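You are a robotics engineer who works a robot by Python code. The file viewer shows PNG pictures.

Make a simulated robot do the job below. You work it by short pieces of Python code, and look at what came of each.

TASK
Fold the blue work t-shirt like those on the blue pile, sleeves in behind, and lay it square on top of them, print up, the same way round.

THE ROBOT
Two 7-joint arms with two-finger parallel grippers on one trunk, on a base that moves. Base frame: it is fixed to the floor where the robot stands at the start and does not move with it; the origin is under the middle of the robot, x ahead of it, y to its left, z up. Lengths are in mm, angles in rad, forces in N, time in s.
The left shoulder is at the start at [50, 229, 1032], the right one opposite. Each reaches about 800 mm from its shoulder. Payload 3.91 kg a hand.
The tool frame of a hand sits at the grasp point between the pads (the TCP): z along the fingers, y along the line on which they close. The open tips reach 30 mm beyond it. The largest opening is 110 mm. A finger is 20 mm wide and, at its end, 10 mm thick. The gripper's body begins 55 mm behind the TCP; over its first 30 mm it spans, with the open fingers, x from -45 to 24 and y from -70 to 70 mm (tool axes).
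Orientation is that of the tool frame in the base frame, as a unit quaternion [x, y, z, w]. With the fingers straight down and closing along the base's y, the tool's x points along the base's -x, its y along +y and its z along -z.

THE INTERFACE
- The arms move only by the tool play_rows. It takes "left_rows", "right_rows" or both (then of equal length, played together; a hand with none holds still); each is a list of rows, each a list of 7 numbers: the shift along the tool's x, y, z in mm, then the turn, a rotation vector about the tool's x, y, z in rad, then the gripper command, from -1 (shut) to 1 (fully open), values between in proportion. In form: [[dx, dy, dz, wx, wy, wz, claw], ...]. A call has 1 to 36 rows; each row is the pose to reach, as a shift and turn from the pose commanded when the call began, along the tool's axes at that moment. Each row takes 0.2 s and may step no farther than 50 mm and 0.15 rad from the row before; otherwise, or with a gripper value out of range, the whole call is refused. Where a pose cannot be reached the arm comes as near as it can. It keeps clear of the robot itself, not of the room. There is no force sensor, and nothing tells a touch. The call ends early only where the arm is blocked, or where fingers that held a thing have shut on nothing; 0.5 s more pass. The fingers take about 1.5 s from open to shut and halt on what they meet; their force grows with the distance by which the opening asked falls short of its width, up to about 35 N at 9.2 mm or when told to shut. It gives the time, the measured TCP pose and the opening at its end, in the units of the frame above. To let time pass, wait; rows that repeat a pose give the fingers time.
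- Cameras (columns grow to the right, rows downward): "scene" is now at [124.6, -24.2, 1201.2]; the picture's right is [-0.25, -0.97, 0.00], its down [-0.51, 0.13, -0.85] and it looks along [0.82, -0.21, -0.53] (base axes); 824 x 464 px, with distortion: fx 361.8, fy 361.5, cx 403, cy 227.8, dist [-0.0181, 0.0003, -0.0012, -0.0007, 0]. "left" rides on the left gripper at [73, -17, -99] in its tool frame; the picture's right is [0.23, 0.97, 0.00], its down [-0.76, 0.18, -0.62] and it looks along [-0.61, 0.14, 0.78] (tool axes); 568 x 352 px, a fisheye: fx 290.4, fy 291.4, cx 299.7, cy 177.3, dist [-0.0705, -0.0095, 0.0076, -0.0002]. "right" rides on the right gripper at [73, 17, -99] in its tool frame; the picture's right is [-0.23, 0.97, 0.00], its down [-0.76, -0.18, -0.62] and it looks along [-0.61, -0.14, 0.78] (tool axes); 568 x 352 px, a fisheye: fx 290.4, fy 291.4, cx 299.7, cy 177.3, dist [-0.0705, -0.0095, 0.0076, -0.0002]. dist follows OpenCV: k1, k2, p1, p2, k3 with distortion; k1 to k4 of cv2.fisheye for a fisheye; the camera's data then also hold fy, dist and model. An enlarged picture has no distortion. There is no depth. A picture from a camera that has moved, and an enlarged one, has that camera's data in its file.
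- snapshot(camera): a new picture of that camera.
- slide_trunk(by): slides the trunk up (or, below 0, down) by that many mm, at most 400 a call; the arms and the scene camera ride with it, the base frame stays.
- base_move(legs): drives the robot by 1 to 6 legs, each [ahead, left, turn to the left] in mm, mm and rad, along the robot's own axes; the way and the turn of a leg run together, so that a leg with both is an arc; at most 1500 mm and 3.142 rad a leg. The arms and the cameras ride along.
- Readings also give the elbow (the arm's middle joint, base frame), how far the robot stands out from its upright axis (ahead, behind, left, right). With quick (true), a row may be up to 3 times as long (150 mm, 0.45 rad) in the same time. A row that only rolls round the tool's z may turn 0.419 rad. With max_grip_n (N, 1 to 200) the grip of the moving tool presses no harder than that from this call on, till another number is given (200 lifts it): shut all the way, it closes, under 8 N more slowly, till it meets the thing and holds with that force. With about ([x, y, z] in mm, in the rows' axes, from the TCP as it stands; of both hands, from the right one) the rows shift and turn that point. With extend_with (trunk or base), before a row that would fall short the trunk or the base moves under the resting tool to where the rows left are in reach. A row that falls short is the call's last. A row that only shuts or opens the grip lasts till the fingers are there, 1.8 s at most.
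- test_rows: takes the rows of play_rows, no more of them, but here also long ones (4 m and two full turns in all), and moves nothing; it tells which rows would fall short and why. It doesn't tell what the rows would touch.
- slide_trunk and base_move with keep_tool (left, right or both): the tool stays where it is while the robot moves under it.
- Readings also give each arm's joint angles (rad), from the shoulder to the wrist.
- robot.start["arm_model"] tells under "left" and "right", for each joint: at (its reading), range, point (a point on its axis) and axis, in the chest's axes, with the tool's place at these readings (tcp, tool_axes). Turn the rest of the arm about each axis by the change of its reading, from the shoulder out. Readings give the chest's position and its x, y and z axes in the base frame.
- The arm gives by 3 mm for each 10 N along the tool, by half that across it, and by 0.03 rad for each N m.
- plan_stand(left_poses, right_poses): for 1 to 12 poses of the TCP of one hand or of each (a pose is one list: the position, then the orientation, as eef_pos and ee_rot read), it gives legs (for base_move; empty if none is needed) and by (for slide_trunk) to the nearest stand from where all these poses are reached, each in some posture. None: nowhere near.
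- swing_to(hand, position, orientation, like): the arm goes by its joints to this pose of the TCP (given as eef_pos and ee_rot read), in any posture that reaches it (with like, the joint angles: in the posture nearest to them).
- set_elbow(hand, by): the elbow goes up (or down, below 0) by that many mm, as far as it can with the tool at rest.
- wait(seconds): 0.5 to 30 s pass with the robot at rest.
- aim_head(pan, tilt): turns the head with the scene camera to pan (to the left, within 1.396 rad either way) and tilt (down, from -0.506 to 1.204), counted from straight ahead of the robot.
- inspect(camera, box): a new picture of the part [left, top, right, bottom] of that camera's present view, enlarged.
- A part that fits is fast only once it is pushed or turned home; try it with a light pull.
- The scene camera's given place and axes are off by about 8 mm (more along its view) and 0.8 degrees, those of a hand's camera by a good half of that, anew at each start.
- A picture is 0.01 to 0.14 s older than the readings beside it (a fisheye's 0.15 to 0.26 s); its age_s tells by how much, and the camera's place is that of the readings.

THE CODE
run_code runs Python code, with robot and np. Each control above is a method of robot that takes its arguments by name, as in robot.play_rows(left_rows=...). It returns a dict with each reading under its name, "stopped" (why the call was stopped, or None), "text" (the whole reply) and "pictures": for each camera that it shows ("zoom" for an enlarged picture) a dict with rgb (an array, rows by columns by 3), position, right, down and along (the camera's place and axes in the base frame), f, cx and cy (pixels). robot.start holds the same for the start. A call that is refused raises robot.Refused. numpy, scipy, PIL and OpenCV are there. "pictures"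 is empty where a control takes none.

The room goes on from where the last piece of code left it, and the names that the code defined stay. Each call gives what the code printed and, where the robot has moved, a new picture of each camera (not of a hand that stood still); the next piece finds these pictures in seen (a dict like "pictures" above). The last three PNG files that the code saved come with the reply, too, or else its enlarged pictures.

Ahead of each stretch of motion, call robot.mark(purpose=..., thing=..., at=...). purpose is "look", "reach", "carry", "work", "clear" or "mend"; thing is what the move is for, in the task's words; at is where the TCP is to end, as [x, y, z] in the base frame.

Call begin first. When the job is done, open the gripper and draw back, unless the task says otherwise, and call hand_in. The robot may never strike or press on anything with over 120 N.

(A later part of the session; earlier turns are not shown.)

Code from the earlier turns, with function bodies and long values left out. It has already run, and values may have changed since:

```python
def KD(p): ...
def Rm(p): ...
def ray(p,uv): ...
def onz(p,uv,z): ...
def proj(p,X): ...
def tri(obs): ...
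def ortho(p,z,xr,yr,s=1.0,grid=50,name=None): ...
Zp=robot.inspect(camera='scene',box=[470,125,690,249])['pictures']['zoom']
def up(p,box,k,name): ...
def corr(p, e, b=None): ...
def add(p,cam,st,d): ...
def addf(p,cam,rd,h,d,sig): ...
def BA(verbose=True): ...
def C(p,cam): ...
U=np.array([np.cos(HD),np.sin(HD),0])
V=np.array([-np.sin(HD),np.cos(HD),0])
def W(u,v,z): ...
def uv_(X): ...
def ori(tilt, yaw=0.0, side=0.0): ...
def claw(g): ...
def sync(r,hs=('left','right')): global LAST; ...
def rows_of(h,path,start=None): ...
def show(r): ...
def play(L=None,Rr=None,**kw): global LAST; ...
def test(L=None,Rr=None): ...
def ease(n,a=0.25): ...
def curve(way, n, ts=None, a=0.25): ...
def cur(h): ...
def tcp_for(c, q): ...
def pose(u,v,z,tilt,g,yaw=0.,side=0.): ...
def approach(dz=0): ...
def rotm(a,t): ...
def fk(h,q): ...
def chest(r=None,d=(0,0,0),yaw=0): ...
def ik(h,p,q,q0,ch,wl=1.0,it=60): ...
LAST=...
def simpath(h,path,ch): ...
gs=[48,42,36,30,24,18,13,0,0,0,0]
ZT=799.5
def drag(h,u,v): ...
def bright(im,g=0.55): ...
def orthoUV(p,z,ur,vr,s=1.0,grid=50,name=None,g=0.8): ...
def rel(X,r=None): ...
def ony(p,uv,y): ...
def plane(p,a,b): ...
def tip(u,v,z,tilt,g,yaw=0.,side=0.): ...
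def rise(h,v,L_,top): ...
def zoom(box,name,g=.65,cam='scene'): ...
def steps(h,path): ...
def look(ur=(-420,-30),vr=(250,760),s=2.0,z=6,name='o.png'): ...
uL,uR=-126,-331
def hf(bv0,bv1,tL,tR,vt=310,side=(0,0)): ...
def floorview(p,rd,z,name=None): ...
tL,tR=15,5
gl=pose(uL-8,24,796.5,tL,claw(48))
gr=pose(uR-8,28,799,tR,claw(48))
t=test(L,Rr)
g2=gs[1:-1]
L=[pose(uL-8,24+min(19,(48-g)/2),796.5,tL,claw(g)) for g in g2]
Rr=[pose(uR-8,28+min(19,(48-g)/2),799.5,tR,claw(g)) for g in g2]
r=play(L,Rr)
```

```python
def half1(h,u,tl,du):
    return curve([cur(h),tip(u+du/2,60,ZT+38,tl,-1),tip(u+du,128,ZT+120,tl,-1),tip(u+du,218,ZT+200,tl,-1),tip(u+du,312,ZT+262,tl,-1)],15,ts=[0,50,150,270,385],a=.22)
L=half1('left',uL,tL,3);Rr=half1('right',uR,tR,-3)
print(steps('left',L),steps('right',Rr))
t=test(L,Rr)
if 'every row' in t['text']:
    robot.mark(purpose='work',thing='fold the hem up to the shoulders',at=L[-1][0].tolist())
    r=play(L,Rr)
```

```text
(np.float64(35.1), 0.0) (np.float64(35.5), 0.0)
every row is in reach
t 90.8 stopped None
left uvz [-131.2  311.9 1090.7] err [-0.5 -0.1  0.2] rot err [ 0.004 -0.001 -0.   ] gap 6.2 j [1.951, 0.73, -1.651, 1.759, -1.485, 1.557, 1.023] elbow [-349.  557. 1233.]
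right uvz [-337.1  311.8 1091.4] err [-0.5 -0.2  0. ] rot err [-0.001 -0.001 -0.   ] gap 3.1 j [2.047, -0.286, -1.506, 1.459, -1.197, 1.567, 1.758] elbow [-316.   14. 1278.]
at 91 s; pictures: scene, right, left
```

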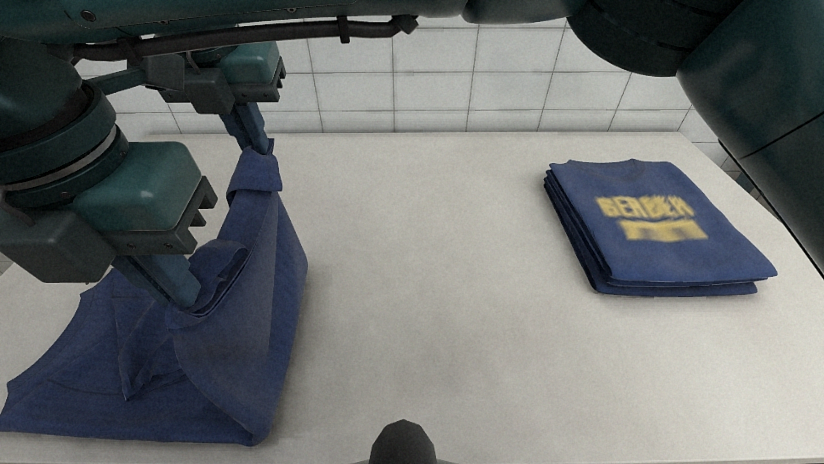

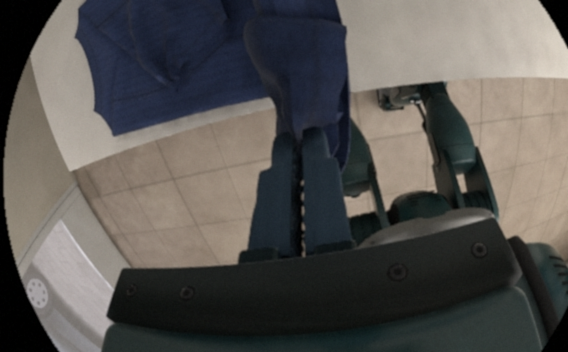

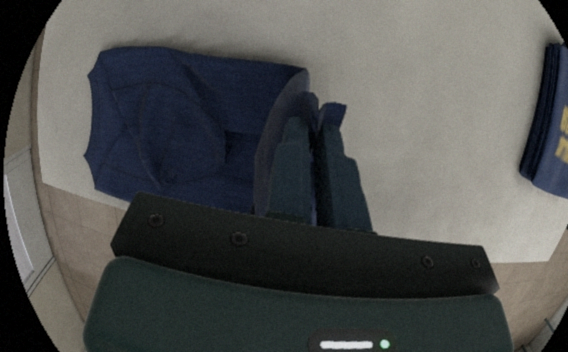

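```python
S11=dict(seen)
zoom([100,120,400,460],'a.png',g=.55);zoom([200,0,420,220],'b.png',g=.55,cam='right');
Zr=zoom([530,140,800,310],'c.png',g=.7)
```

```text
at 92 s; pictures: a.png, b.png, c.png
```

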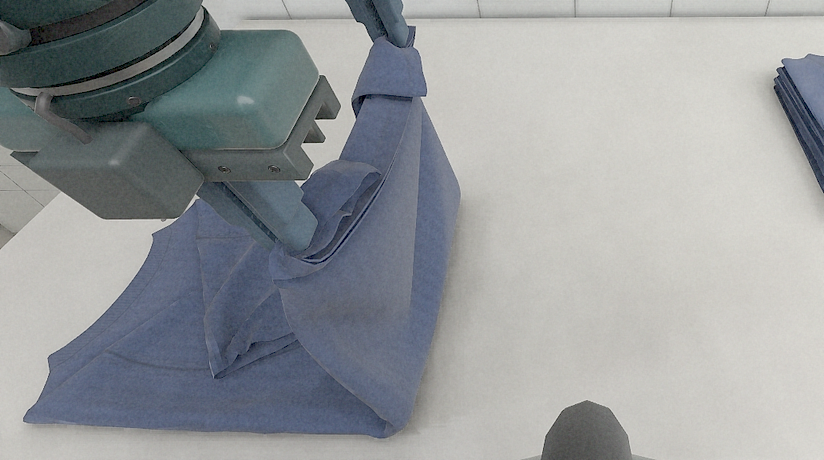

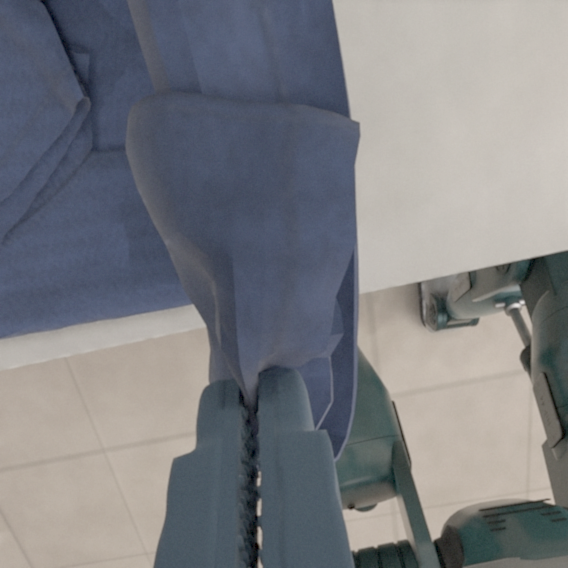

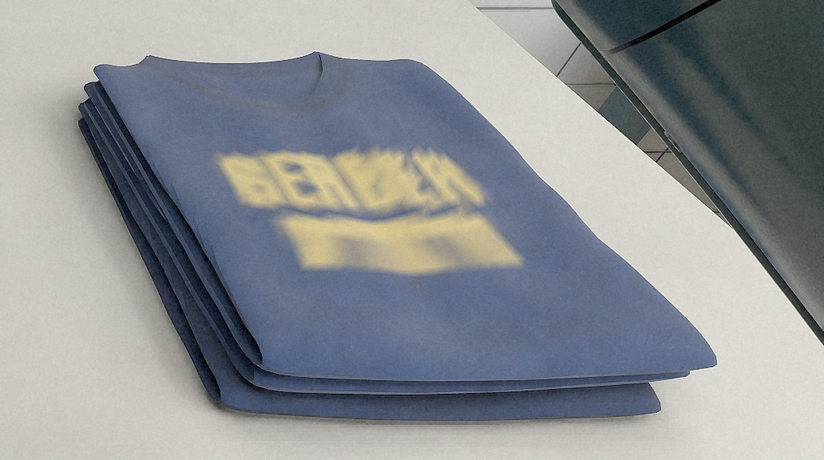

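```python
r=robot.base_move(legs=[[0,325,0]],keep_tool='both');show(r);sync(r);print(uv_(r['chest position']),r['robot x, y, heading'])
p=look(vr=(150,850),s=1.6)
```

```text
t 99.0 stopped None
left uvz [-130.3  316.  1090.4] err [ 0.5  4.  -0.1] rot err [ 0.004 -0.001 -0.   ] gap 6.2 j [1.918, -0.283, -1.62, 0.929, -1.463, 1.564, 1.206] elbow [-301.  589. 1242.]
right uvz [-335.8  315.2 1091.2] err [ 0.8  3.2 -0.2] rot err [0.003 0.001 0.   ] gap 3.1 j [2.005, 0.843, -1.449, 2.346, -1.134, 1.672, 1.543] elbow [-376.   18. 1239.]
[-625.59839137  464.82304451 1143.2       ] [286.1, -242.8, -0.056]
at 99 s; pictures: scene, right, left, o.png
```

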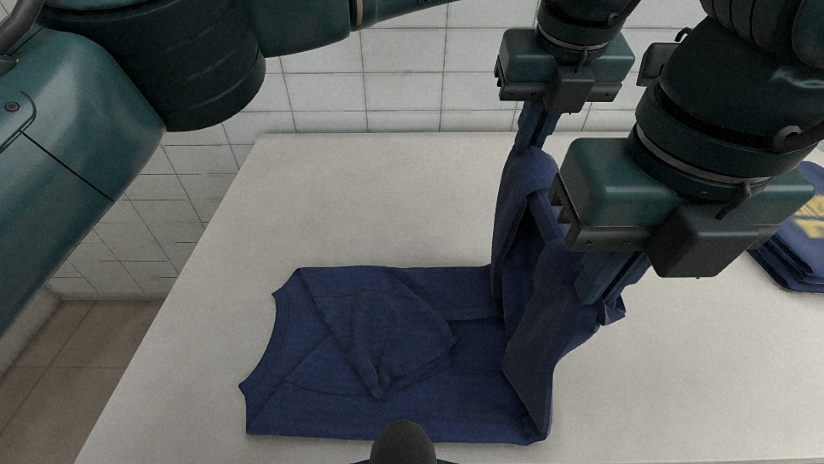

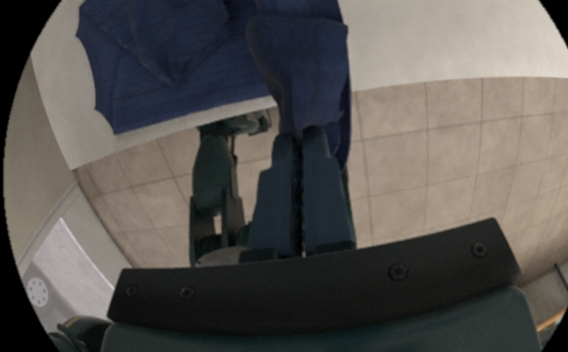

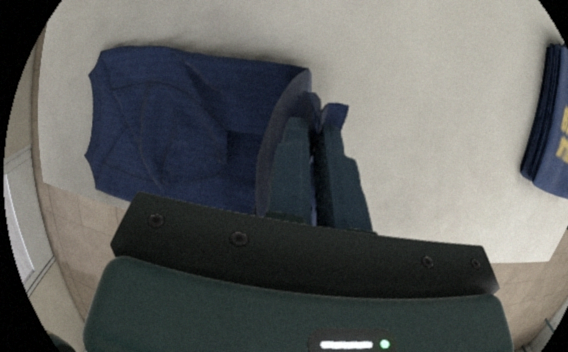

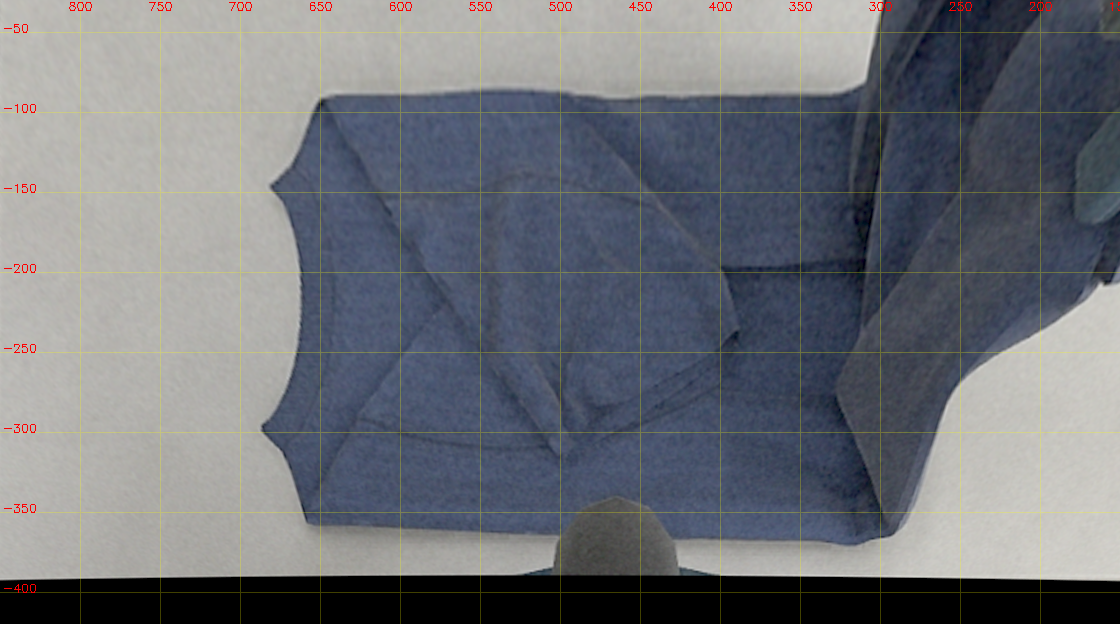

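```python
zoom([440,130,680,460],'a.png',g=.5);zoom([220,40,380,230],'b.png',g=.5,cam='left');
```

```text
at 99 s; pictures: a.png, b.png
```

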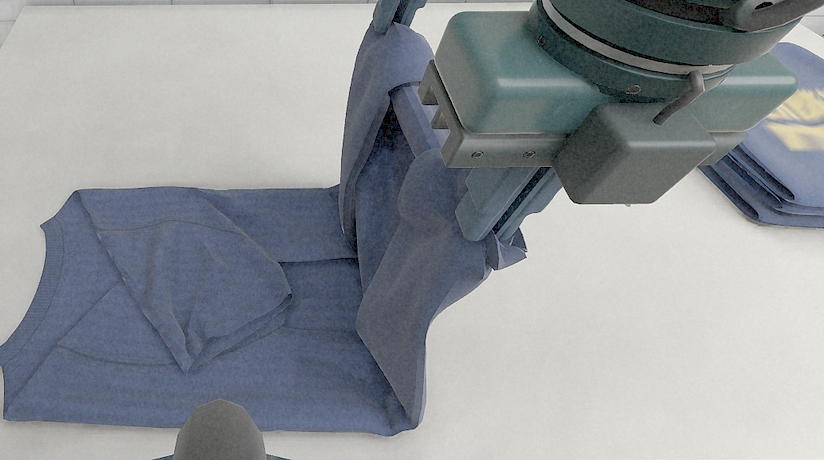

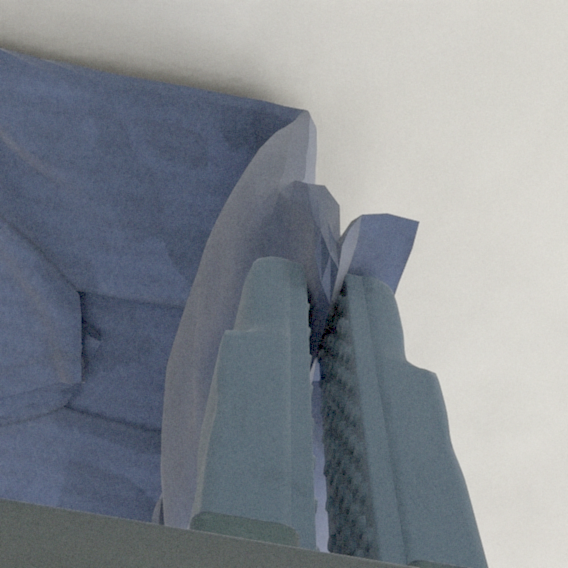

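```python
def shifted(p,du,dv):
    q=dict(p);q['position']=p['position']+du*U+dv*V;return q
a=shifted(C(Zp,'scene'),8,0);b=C(Zr,'scene')
for n,pa,pb in(('neckL',(137,96),(148,56)),('neckR',(308,79),(319,52)),('shL',(82,103),(96,67)),('FL',(325,313),(263,368)),('printL',(345,233),(303,269)),('printR',(556,210),(524,265)),('botFL',(290,377),(222,406)),('botBL',(76,172),(79,122))):
    X,e=tri([(a,pa),(b,pb)]);print(n,uv_(X).round(0),e)
print(uv_(onz(b,[(717,365),(480,378),(412,60),(600,238),(235,62)],847)).round(0),uv_(onz(b,[(480,420),(660,411)],803)).round(0))
x=orthoUV(b,848,(-200,220),(-520,-140),s=2,g=.6,name='a.png')
```

```text
neckL [ 203. -247.  835.] [array([ 0.6, -0. ]), array([-0.6, -0.1])]
neckR [ 206. -394.  837.] [array([ 2.8, -0.3]), array([-2.8, -0.2])]
shL [ 170. -188.  846.] [array([2.2, 0.2]), array([-2.1, -0.4])]
FL [-149. -190.  848.] [array([ 4.6, -0.2]), array([-4.4, -1. ])]
printL [ -72. -248.  852.] [array([ 2.6, -0.2]), array([-2.6, -0.4])]
printR [ -68. -392.  852.] [array([ 3.5, -0.6]), array([-3.8, -0.3])]
botFL [-145. -182.  806.] [array([ 5.5, -0. ]), array([-5.1, -1.3])]
botBL [ 161. -185.  796.] [array([1.1, 0.1]), array([-1.1, -0.2])]
[[-147. -462.  847.]
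 [-156. -317.  847.]
 [ 177. -456.  847.]
 [ -38. -467.  847.]
 [ 175. -307.  847.]] [[-155. -342.  803.]
 [-148. -458.  803.]]
at 99 s; pictures: a.png
```

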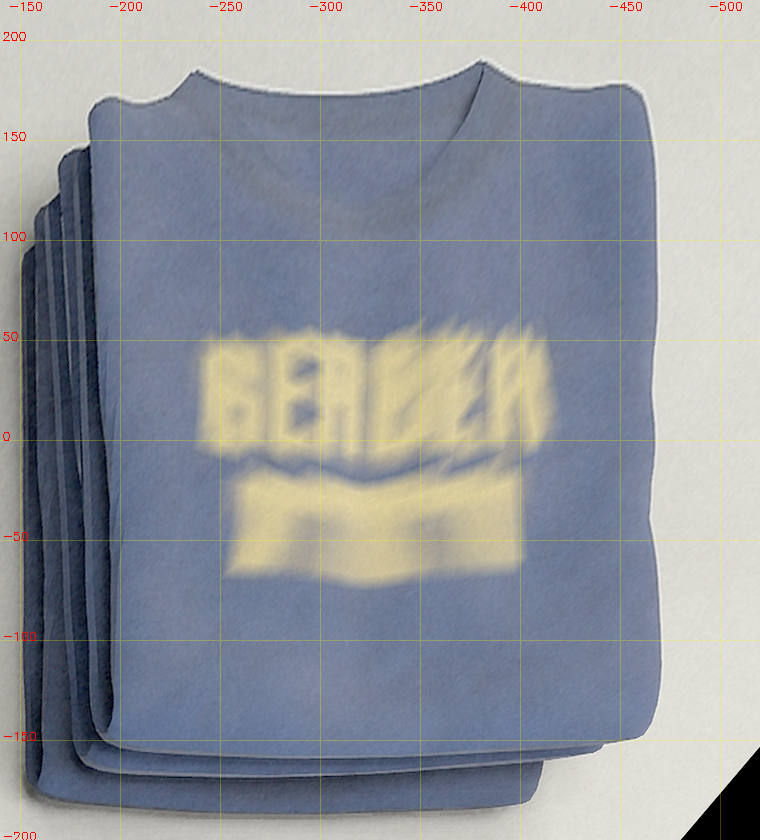

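```python
def half2(h,u,tl,sd):
    return curve([cur(h),tip(u,360,ZT+250,tl,-1,side=sd*.1),tip(u,450,ZT+178,tl,-1,side=sd*.45),tip(u,530,ZT+95,tl,-1,side=sd*.8),tip(u,580,ZT+34,tl,-1,side=sd)],15,ts=[0,48,163,278,360],a=.25)
L=half2('left',uL+4,tL,-20);Rr=half2('right',uR-3,tR,-15)
print(steps('left',L),steps('right',Rr))
t=test(L+[tip(uL+4,670,ZT+30,tL,0,side=-10)],Rr+[tip(uR-3,670,ZT+30,tR,0,side=0)])
t=test(L,Rr)
if 'every row' in t['text']:
    robot.mark(purpose='work',thing='fold the hem up to the shoulders',at=L[-1][0].tolist())
    r=play(L,Rr)
    p=look(vr=(250,800),s=2,z=12)
```

```text
(np.float64(32.6), 0.032) (np.float64(32.4), 0.024)
every row is in reach
every row is in reach
t 102.7 stopped None
left uvz [-129.5  590.6  860.5] err [-0.3  0.3 -0.2] rot err [ 0.005  0.002 -0.004] gap 6.0 j [1.475, 0.759, -1.792, 1.772, -1.744, 0.876, 1.007] elbow [-339.  894. 1115.]
right uvz [-336.7  587.9  862.5] err [-0.1  0.1  0.1] rot err [-0.001  0.001  0.003] gap 3.1 j [1.634, -0.36, -1.925, 1.525, -1.496, 1.473, 1.871] elbow [-292.  363. 1153.]
at 103 s; pictures: scene, right, left, o.png
```

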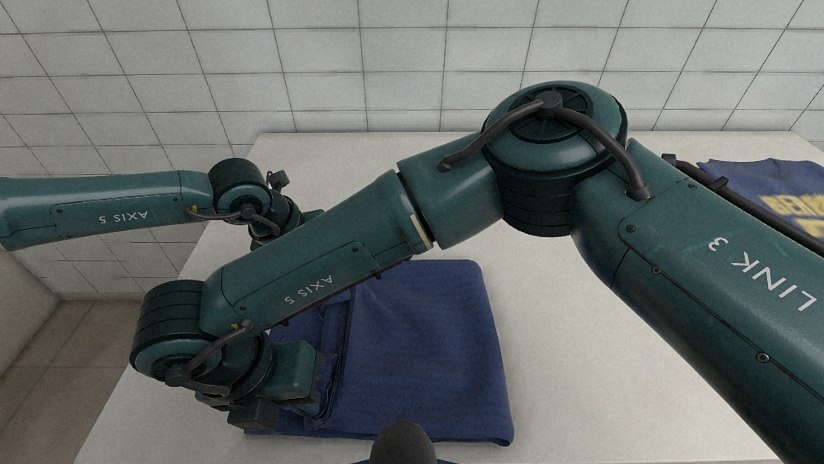

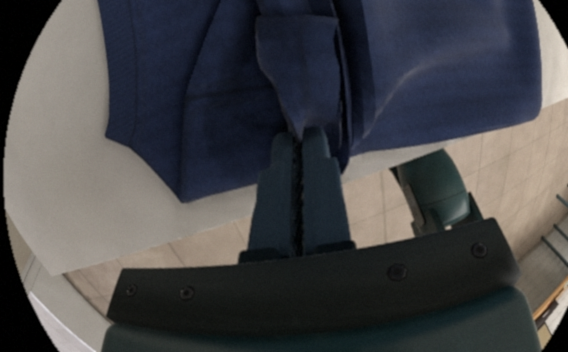

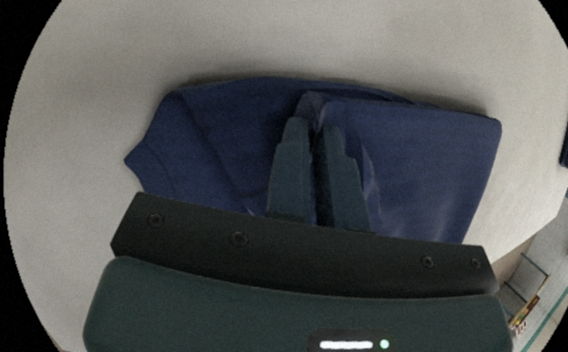

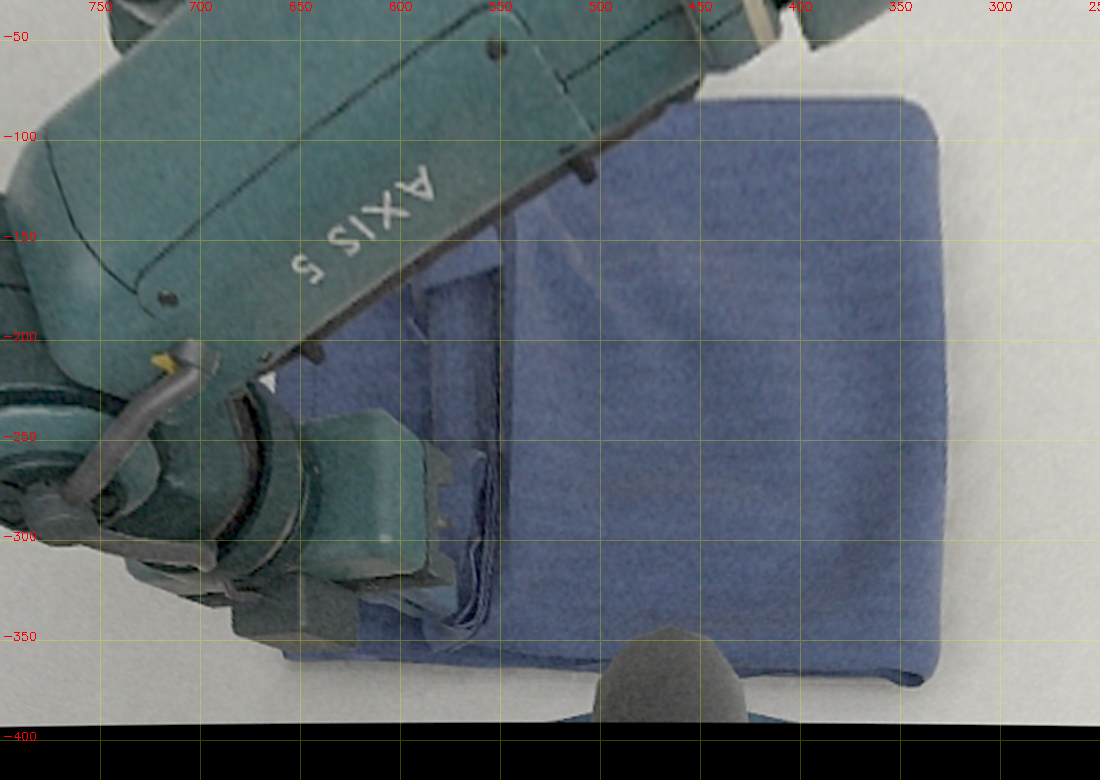

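```python
S12=dict(seen)
za=zoom([270,270,400,440],'a.png',g=.5);zb=zoom([220,0,440,200],'b.png',g=.5,cam='right');zc=zoom([240,50,460,250],'c.png',g=.5,cam='left')
```

```text
at 103 s; pictures: a.png, b.png, c.png
```

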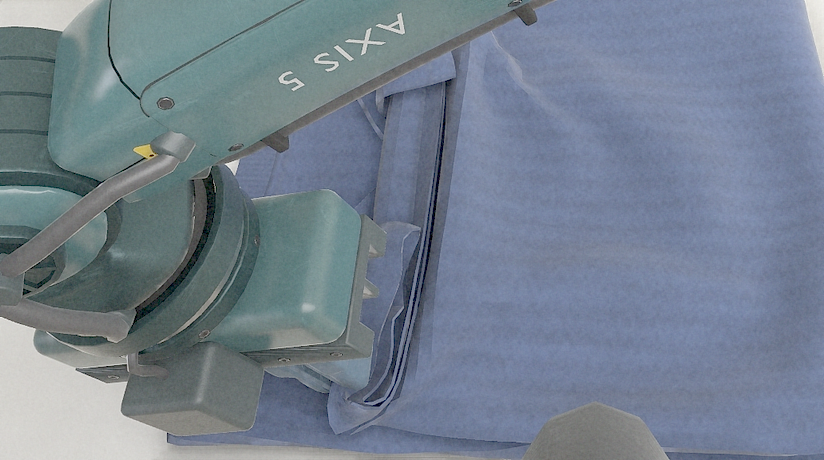

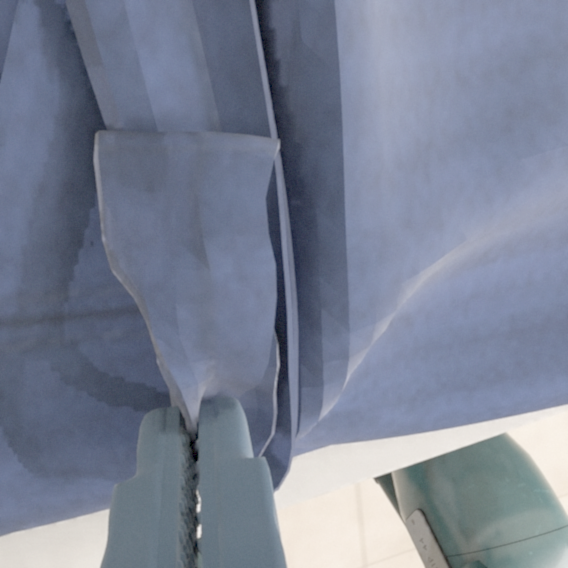

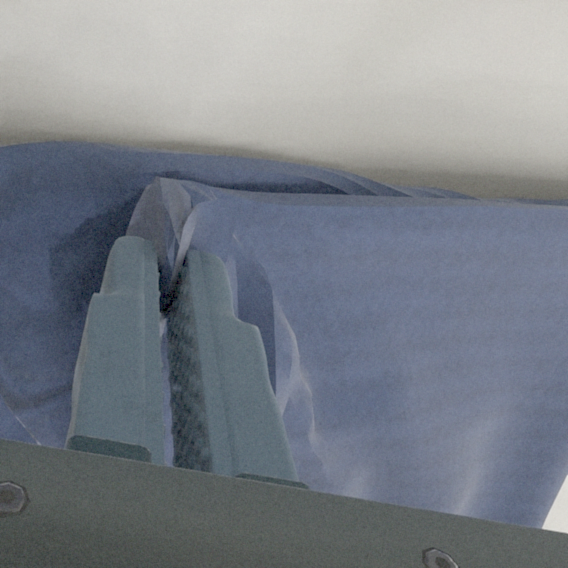

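```python
X,e=tri([(C(za,'scene'),(421,228)),(C(zb,'right'),(279,140))]);print(uv_(X).round(0),e)
def trail(u,v,z,tl,gap,side):
    q=ori(tl,0,side);return (W(u,v,z)-q.apply([0,gap/2,30]),q,claw(gap))
def unroll(h,u,tl,sd):
    w=[trail(u,577,ZT+35,tl,6,sd)[:2]+(-1,),trail(u,566,ZT+36,tl,26,sd*.8),trail(u,553,ZT+36,tl,42,sd*.5),trail(u,541,ZT+34,tl,54,sd*.2),trail(u,533,ZT+28,tl,60,2),trail(u,535,ZT+22,tl,60,7)]
    w+=curve([w[-1],trail(u,585,ZT+21,tl,60,12),trail(u,638,ZT+20,tl,60,14),trail(u,655,ZT+42,tl,60,14),trail(u,625,ZT+85,tl,60,10)],13,ts=[0,4,8,10,13],a=.15)
    return w
L=unroll('left',uL+2,tL,-20);Rr=unroll('right',uR+2,tR,-15)
print(steps('left',L),steps('right',Rr))
t=test(L,Rr)
if 'every row' in t['text']:
    robot.mark(purpose='work',thing='roll the hem out flat',at=L[-1][0].tolist())
    r=play(L,Rr)
    p=look(vr=(250,800),s=2,z=12)
```

```text
[-276.  550.  845.] [array([-1.4,  1.4]), array([ 3. , -4.8])]
(np.float64(18.9), 0.105) (np.float64(18.8), 0.087)
every row is in reach
t 106.8 stopped None
left uvz [-133.5  649.7  918.4] err [-0.5  0.3  0.3] rot err [ 0.003 -0.003  0.001] gap 60.1 j [1.724, 0.665, -1.908, 1.831, -1.833, 1.372, 1.234] elbow [-322.  871. 1176.]
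right uvz [-332.4  649.5  919.8] err [-0.4  0.2  0.7] rot err [ 0.    -0.     0.002] gap 59.8 j [1.662, -0.243, -1.751, 1.646, -1.637, 1.223, 1.902] elbow [-280.  331. 1167.]
at 107 s; pictures: scene, right, left, o.png
```

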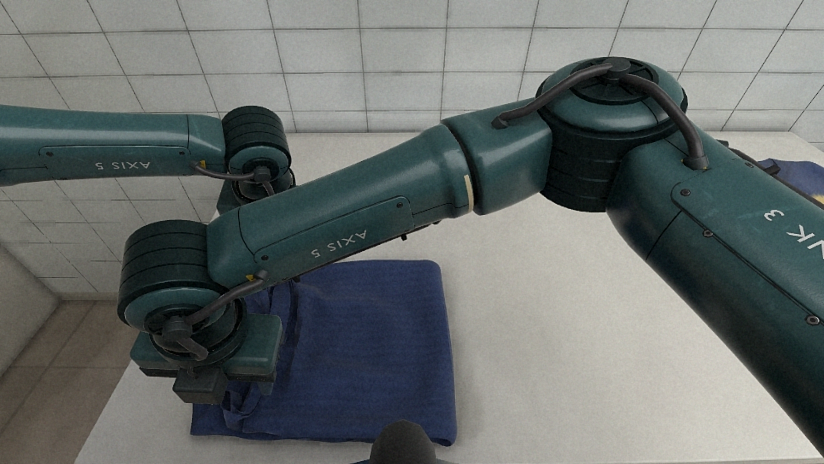

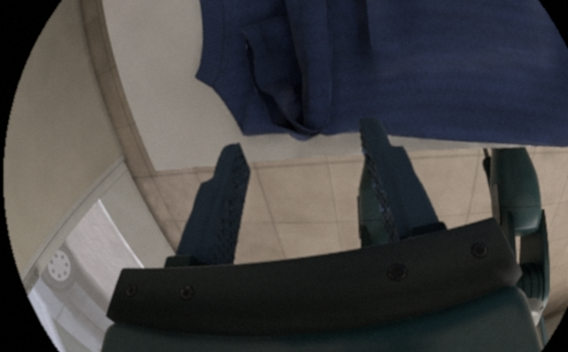

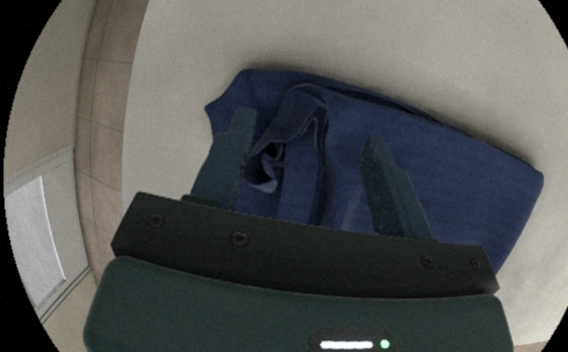

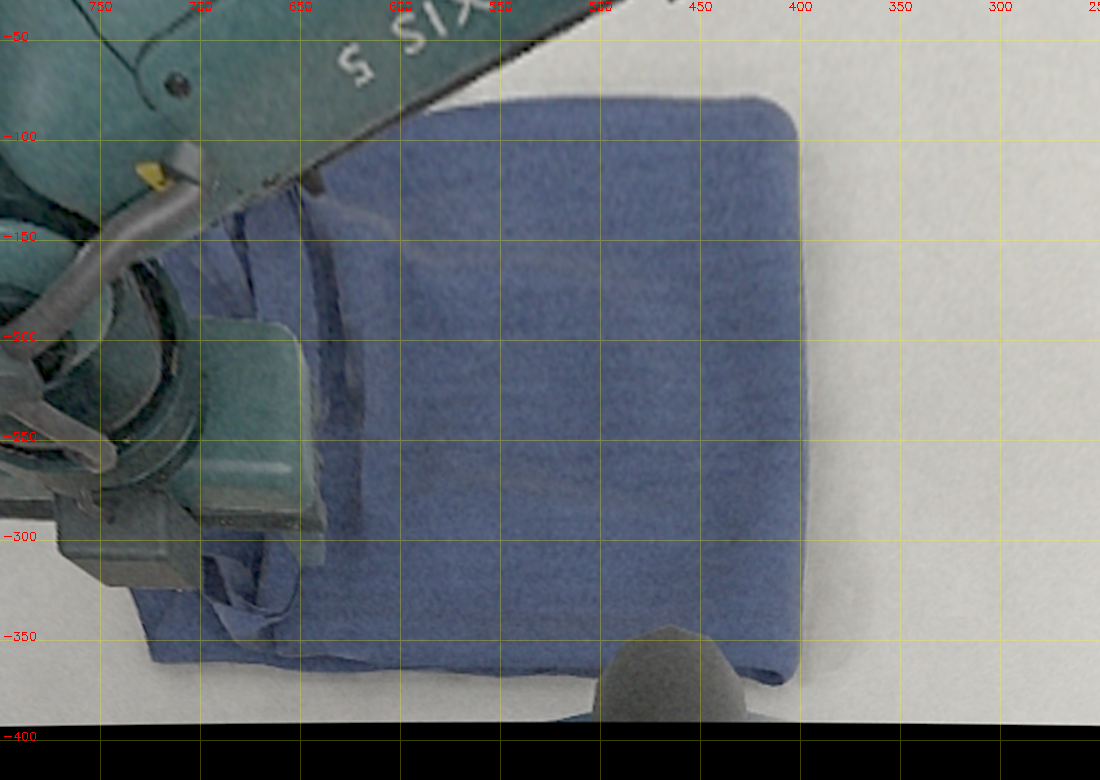

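```python
S13=dict(seen)
za=zoom([180,260,340,450],'a.png',g=.5);zb=zoom([180,0,400,170],'b.png',g=.5,cam='right');zc=zoom([190,50,400,240],'c.png',g=.5,cam='left')
```

```text
at 107 s; pictures: a.png, b.png, c.png
```

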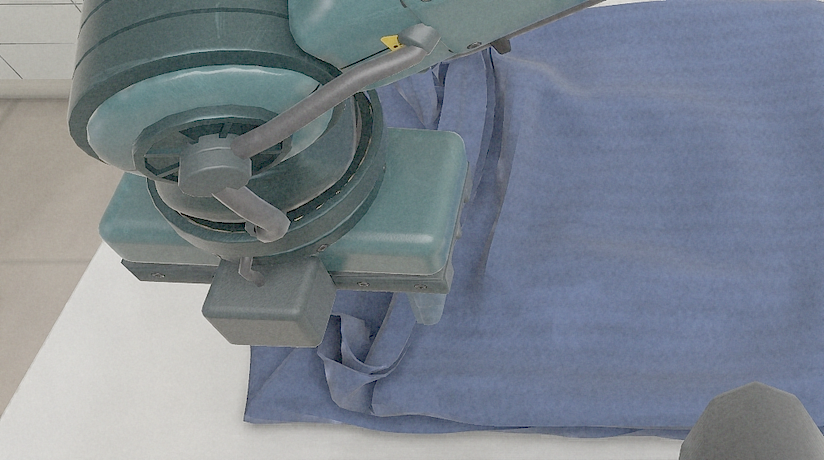

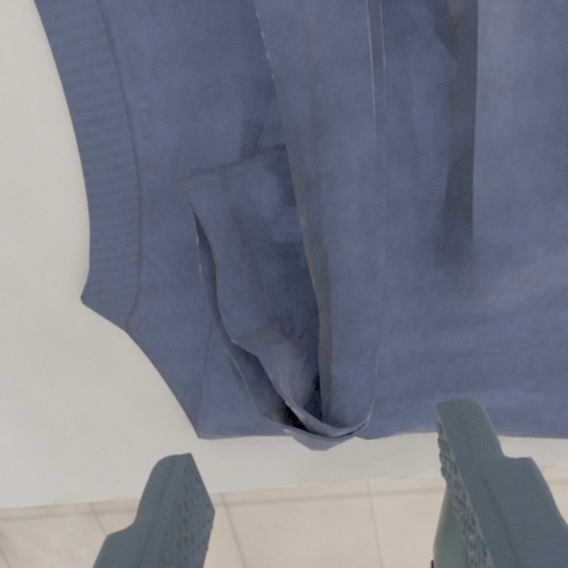

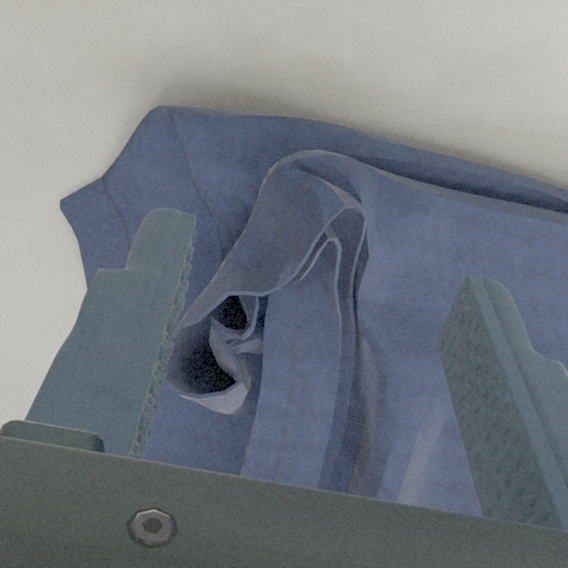

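```python
def pin(u,v,z,tl,gap,dh):
    side=np.degrees(np.arcsin(dh/(gap+7)));q=ori(tl,0,side);sx=-np.clip(np.sin(np.radians(tl))/.1,-1,1)
    return (W(u,v,z)-q.apply([9*sx,gap/2+7,30]),q,claw(gap))
pL=(-146,590,802.5,tL);pR=(-328,592,805.5,tR)
def down(h,p): return curve([cur(h),pin(p[0],p[1]-2,p[2]+42,p[3],14,4),pin(*p,14,4)],9,ts=[0,1,2.1])
L=down('left',pL);Rr=down('right',pR)
print(steps('left',L),steps('right',Rr))
t=test(L+[pin(*pL,110,7)],Rr+[pin(*pR,110,7)])
if 'every row' in t['text']:
    robot.mark(purpose='mend',thing='turned-up hem of the blue t-shirt',at=L[-1][0].tolist())
    r=play(L,Rr)
```

```text
(np.float64(22.5), 0.005) (np.float64(21.5), 0.005)
every row is in reach
t 109.1 stopped None
left uvz [-145.8  597.1  838. ] err [-0.1 -0.9  2.1] rot err [-0.001 -0.002 -0.004] gap 13.5 j [1.571, 0.478, -1.974, 1.745, -1.96, 1.3, 1.407] elbow [-292.  821. 1135.]
right uvz [-323.2  600.   841.2] err [-0.2 -0.   3. ] rot err [-0.001 -0.005 -0.001] gap 13.7 j [1.541, -0.11, -1.92, 1.759, -1.834, 1.089, 1.95] elbow [-270.  289. 1127.]
at 109 s; pictures: scene, right, left
```

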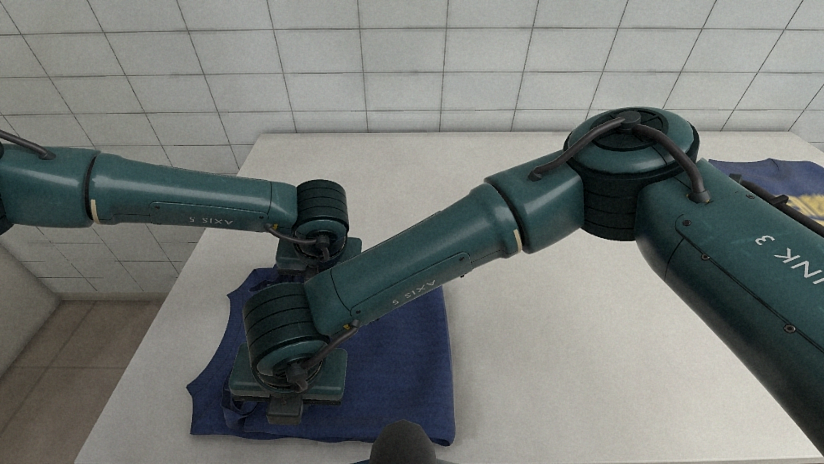

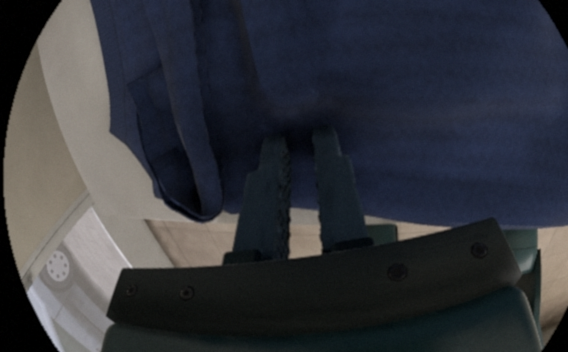

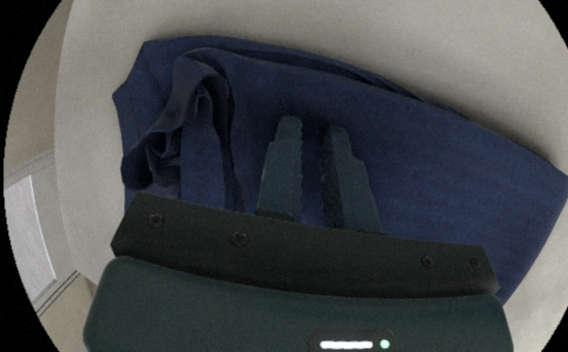

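```python
gaps=[20,30,40,50,60,70,80,90,100,110]
dh=lambda g:4+3*(g-14)/96
L=[pin(pL[0],pL[1],pL[2]-.5,tL,g,dh(g)) for g in gaps];Rr=[pin(*pR,g,dh(g)) for g in gaps]
print(steps('left',L),steps('right',Rr))
r=play(L,Rr)
zb=zoom([100,0,400,240],'b.png',g=.5,cam='right');zc=zoom([90,10,390,250],'c.png',g=.5,cam='left')
```

```text
(np.float64(6.0), 0.036) (np.float64(6.0), 0.036)
t 111.5 stopped None
left uvz [-145.5  647.6  839.2] err [ 0.5 -2.5  2.4] rot err [-0.011 -0.005 -0.002] gap 109.9 j [1.566, 0.714, -1.958, 1.834, -1.969, 1.145, 1.26] elbow [-329.  884. 1134.]
right uvz [-323.7  651.2  842.4] err [-0.6 -0.9  2.7] rot err [-0.015 -0.003  0.001] gap 110.0 j [1.522, -0.349, -1.892, 1.454, -1.686, 1.241, 1.843] elbow [-291.  361. 1122.]
at 111 s; pictures: scene, right, left, b.png, c.png
```

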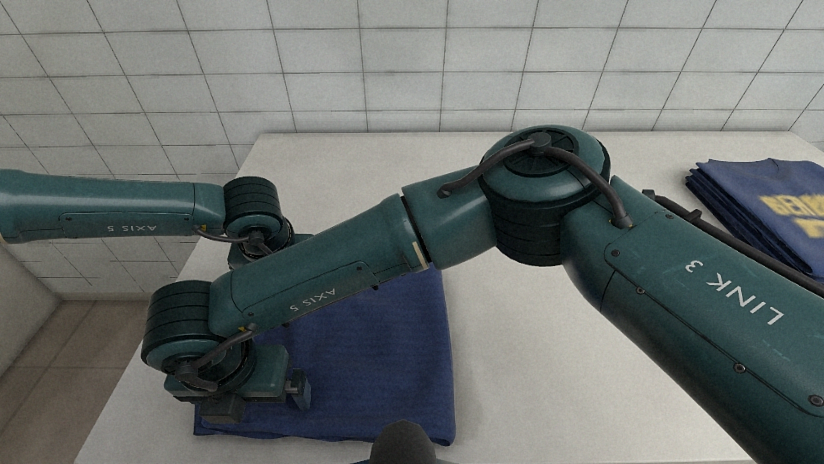

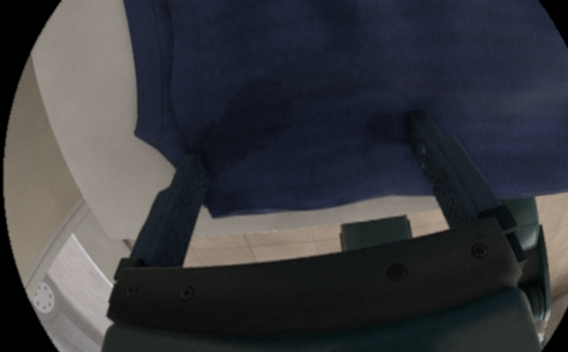

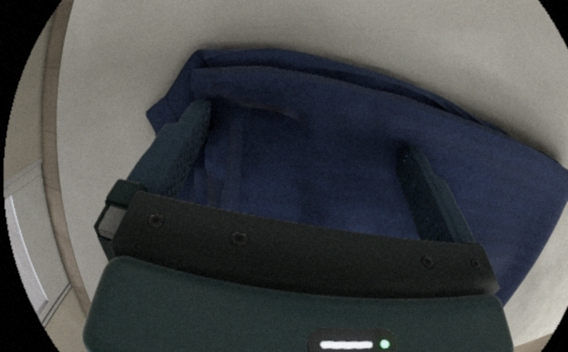

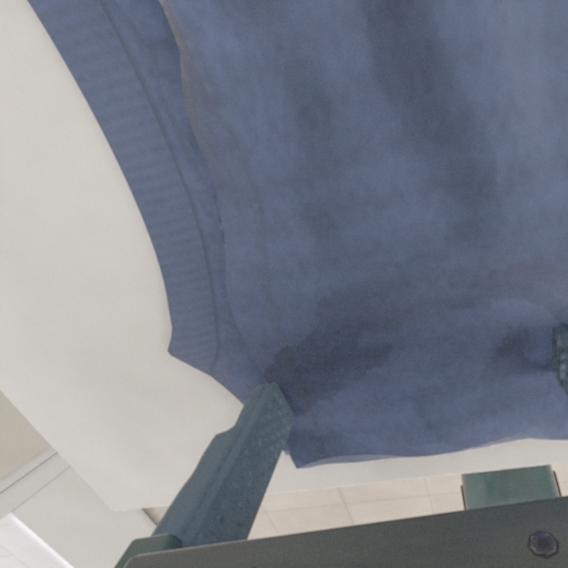

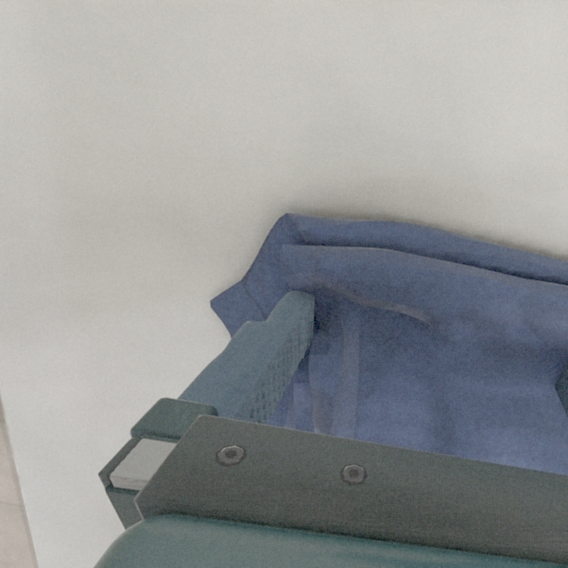

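```python
uL,uR=-122,-336
def over(h,u0,u,tl):
    return curve([cur(h),tip(u0,655,ZT+48,tl,claw(108),side=4),tip((u0+u)/2,560,ZT+72,tl,claw(75),side=6),tip(u,395,ZT+62,tl,claw(42),side=10)],12,ts=[0,2.5,5.5,10.5],a=.2)
L=over('left',-138,uL,tL);Rr=over('right',-320,uR,tR)
print(steps('left',L),steps('right',Rr))
t=test(L,Rr)
if 'every row' in t['text']:
    robot.mark(purpose='reach',thing='folded edge of the blue t-shirt',at=L[-1][0].tolist())
    r=play(L,Rr)
    p=look(vr=(300,850),s=2,z=12);zoom([160,230,480,460],'a.png',g=.55)
```

```text
(np.float64(44.0), 0.015) (np.float64(44.0), 0.015)
every row is in reach
t 114.4 stopped None
left uvz [-129.7  389.9  890.1] err [-0.1  0.1  0.1] rot err [-0.003  0.001  0.002] gap 43.7 j [1.581, -0.136, -1.847, 1.197, -1.756, 1.429, 1.4] elbow [-271.  634. 1144.]
right uvz [-339.3  389.9  891.3] err [-0.7  0.1  0.4] rot err [ 0.001  0.002 -0.002] gap 40.8 j [1.698, 0.606, -1.984, 2.395, -1.89, 1.115, 1.841] elbow [-311.   75. 1172.]
at 114 s; pictures: scene, right, left, o.png, a.png
```

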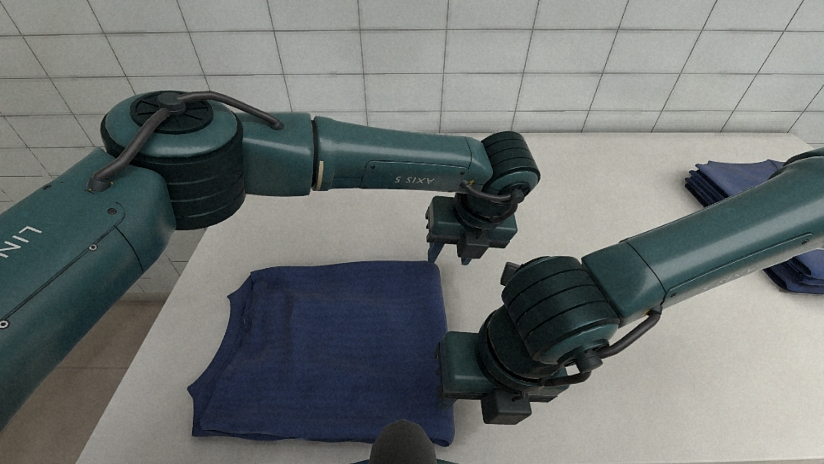

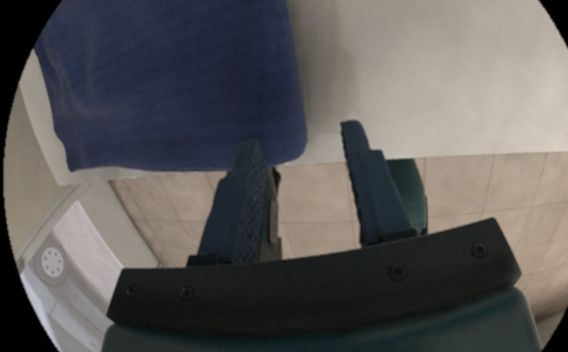

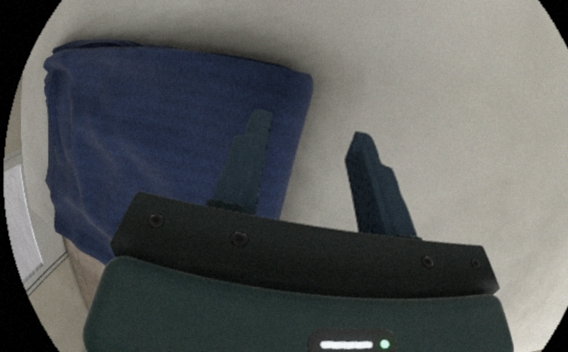

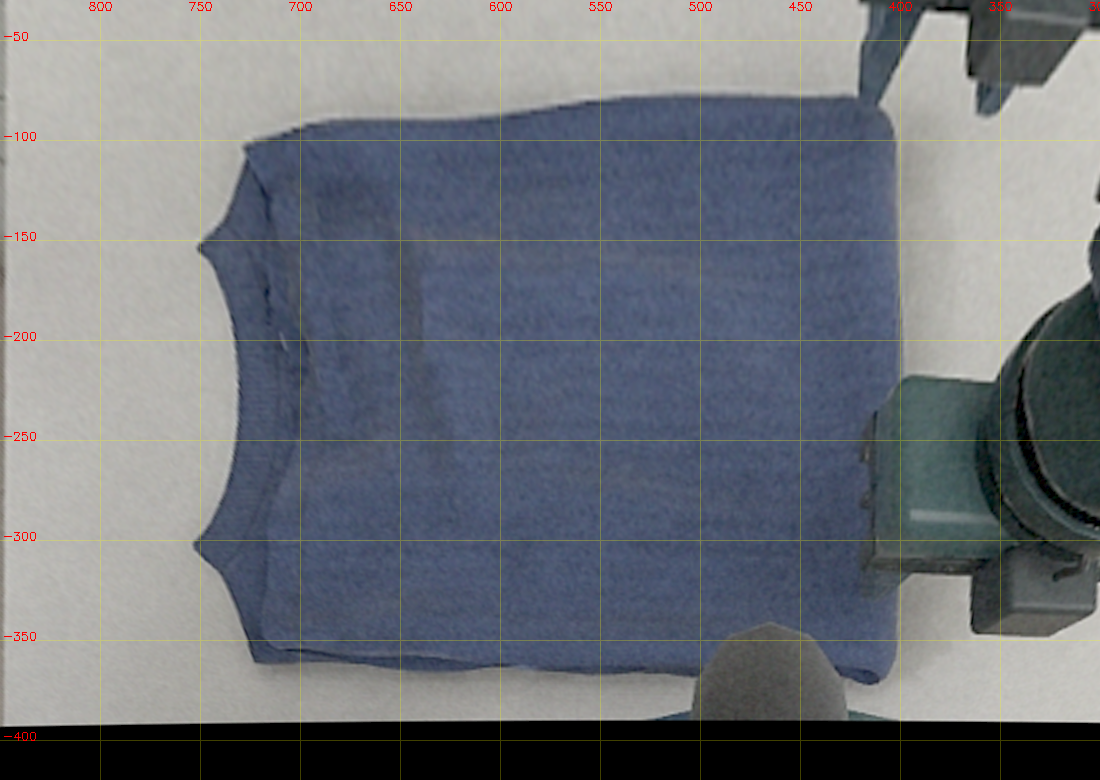

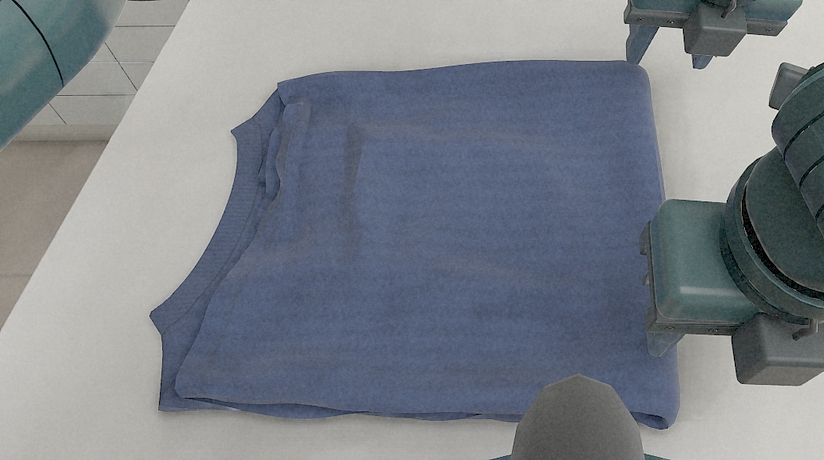

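```python
S14=dict(seen)
print('L',uv_(onz(C(S14['left'],'left'),[(313,82),(300,140),(283,210),(295,70),(200,49)],ZT+11)).round(0).tolist())
print('R',uv_(onz(C(S14['right'],'right'),[(307,140),(298,75),(289,10),(285,162),(180,171)],ZT+11)).round(0).tolist())
HW=107
def pair(uc,vc,z,yaw,side,g=-1,hw=None,sl=0,sr=0):
    hw=hw or HW;a=np.radians(yaw)
    return (tip(uc+hw*np.cos(a),vc+hw*np.sin(a),z,0,g,yaw,side+sl),tip(uc-hw*np.cos(a),vc-hw*np.sin(a),z,0,g,yaw,side+sr))
def seq(T1,T2,sd=-65,sd2=-60):
    vb=uv_(LAST['chest position'])[1]
    P_=[pair(-229,412,ZT+4,0,10),pair(-229,420,ZT+4,0,-5),pair(-229,450,ZT+120,0,0),pair(-229,470,ZT+370-T1,0,0),
        pair(-215,470,ZT+390-T1,30,-15),pair(-190,468,ZT+410-T1,60,-30),pair(-150,vb,ZT+425-T1,90,-45),
        pair(50,vb,ZT+420-T1,90,-55),pair(215,vb,ZT+400-T1,90,sd),pair(100,vb,ZT+300-T1,90,sd),pair(0,vb,ZT+200-T2,90,sd),pair(-130,vb,ZT+65-T2,90,sd2),pair(-200,vb,ZT+85-T2,90,sd2)]
    return [p[0] for p in P_],[p[1] for p in P_]
for T in((0,0),(60,60),(120,120)):
    L,Rr=seq(*T);print(T);t=test(L,Rr)
L,Rr=seq(60,60)
for o in simpath('left',L,chest()):print(o)
for o in simpath('right',Rr,chest()):print(o)
```

```text
L [[-96.0, 403.0, 810.0], [-138.0, 401.0, 810.0], [-197.0, 399.0, 810.0], [-91.0, 417.0, 810.0], [-90.0, 492.0, 810.0]]
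R [[-361.0, 405.0, 810.0], [-313.0, 402.0, 810.0], [-270.0, 398.0, 810.0], [-377.0, 426.0, 810.0], [-378.0, 528.0, 810.0]]
(0, 0)
left hand would fall short: row 9, 12, 13 (row 9: the arm is stretched; short by 14.0 mm and 0.017 rad; another posture of the arm reaches the last pose; with extend_with the robot looks for a place from which the rows are in reach)
right hand would fall short: row 9 (row 9: the arm is stretched; short by 13.0 mm and 0.017 rad; another posture of the arm reaches the last pose; with extend_with the robot looks for a place from which the rows are in reach)
(60, 60)
left hand would fall short: row 11, 12, 13 (row 11: joint 5, 7 at its end (1 is at the shoulder); short by 47.0 mm and 0.017 rad; another posture of the arm reaches the last pose; with extend_with the robot looks for a place from which the rows are in reach)
right hand would fall short: row 12, 13 (row 12: joint 3, 5 at its end (1 is at the shoulder); short by 59.0 mm and 0.017 rad; another posture of the arm reaches the last pose; with extend_with the robot looks for a place from which the rows are in reach)
(120, 120)
left hand would fall short: row 11, 12, 13 (row 11: joint 5, 7 at its end (1 is at the shoulder); short by 103.0 mm and 0.017 rad; another posture of the arm reaches the last pose; with extend_with the robot looks for a place from which the rows are in reach)
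right hand would fall short: row 12, 13 (row 12: joint 3, 5 at its end (1 is at the shoulder); short by 151.0 mm and 0.087 rad; another posture of the arm reaches the last pose; with extend_with the robot looks for a place from which the rows are in reach)
([1.4, -0.18, -1.77, 0.88, -1.68, 1.49, 1.09], 0, 0.0, np.float64(0.22))
([1.38, 0.06, -1.69, 1.14, -1.66, 1.3, 1.1], 0, 0.0, np.float64(0.46))
([1.65, 0.12, -1.72, 1.27, -1.45, 1.46, 1.13], 0, 0.0, np.float64(0.52))
([2.06, 0.11, -1.76, 1.12, -1.08, 1.67, 0.99], 0, 0.0, np.float64(0.33))
([2.09, 0.45, -1.71, 1.45, -1.1, 1.46, 1.52], 0, 0.0, np.float64(0.55))
([2.14, 0.7, -1.65, 1.84, -1.38, 1.32, 2.22], 0, 0.0, np.float64(0.68))
([2.16, 0.65, -1.59, 2.08, -1.77, 1.52, 3.0], 0, 0.0, np.float64(0.0))
([1.84, 0.46, -1.53, 1.45, -2.17, 1.26, 2.65], 0, 0.0, np.float64(0.35))
([1.72, -0.07, -1.58, 0.27, -2.03, 0.66, 2.14], 0, 0.0, np.float64(0.23))
([1.43, 0.43, -1.41, 1.4, -2.72, 1.07, 2.77], 0, 0.0, np.float64(0.14))
([1.24, 0.58, -1.53, 1.8, -2.86, 1.23, 3.0], 25, 0.13, np.float64(0.0))
([0.84, 0.66, -1.57, 2.08, -2.86, 1.38, 3.0], 92, 0.49, np.float64(0.0))
([0.84, 0.72, -1.69, 2.34, -2.86, 1.58, 3.0], 107, 0.61, np.float64(0.0))
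([1.37, 0.58, -1.86, 2.23, -1.98, 1.2, 1.72], 0, 0.0, np.float64(0.28))
([1.44, 0.33, -1.9, 2.1, -1.85, 1.41, 1.83], 0, 0.0, np.float64(0.41))
([1.75, 0.31, -1.75, 2.17, -1.5, 1.37, 1.84], 0, 0.0, np.float64(0.35))
([2.22, 0.28, -1.57, 1.93, -0.92, 1.53, 1.63], 0, 0.0, np.float64(0.48))
([2.38, 0.29, -1.7, 1.91, -0.94, 1.67, 1.0], 0, 0.0, np.float64(0.34))
([2.44, 0.4, -1.75, 2.01, -1.25, 1.65, 0.44], 0, 0.0, np.float64(0.35))
([2.25, 0.65, -1.68, 2.08, -1.74, 1.46, -0.12], 0, 0.0, np.float64(0.43))
([1.97, 0.45, -1.72, 1.46, -2.06, 1.16, -0.42], 0, 0.0, np.float64(0.8))
([1.73, -0.05, -1.66, 0.3, -1.97, 0.66, -0.97], 0, 0.0, np.float64(0.26))
([1.72, 0.42, -1.84, 1.41, -2.56, 0.94, -0.09], 0, 0.0, np.float64(0.3))
([1.62, 0.52, -2.0, 1.8, -2.86, 1.16, 0.27], 2, 0.01, np.float64(0.0))
([1.69, 0.15, -2.57, 1.99, -2.86, 1.37, 1.01], 4, 0.07, np.float64(0.0))
([1.69, 0.11, -2.57, 2.22, -2.86, 1.61, 1.08], 6, 0.04, np.float64(0.0))
at 114 s; pictures: scene
```

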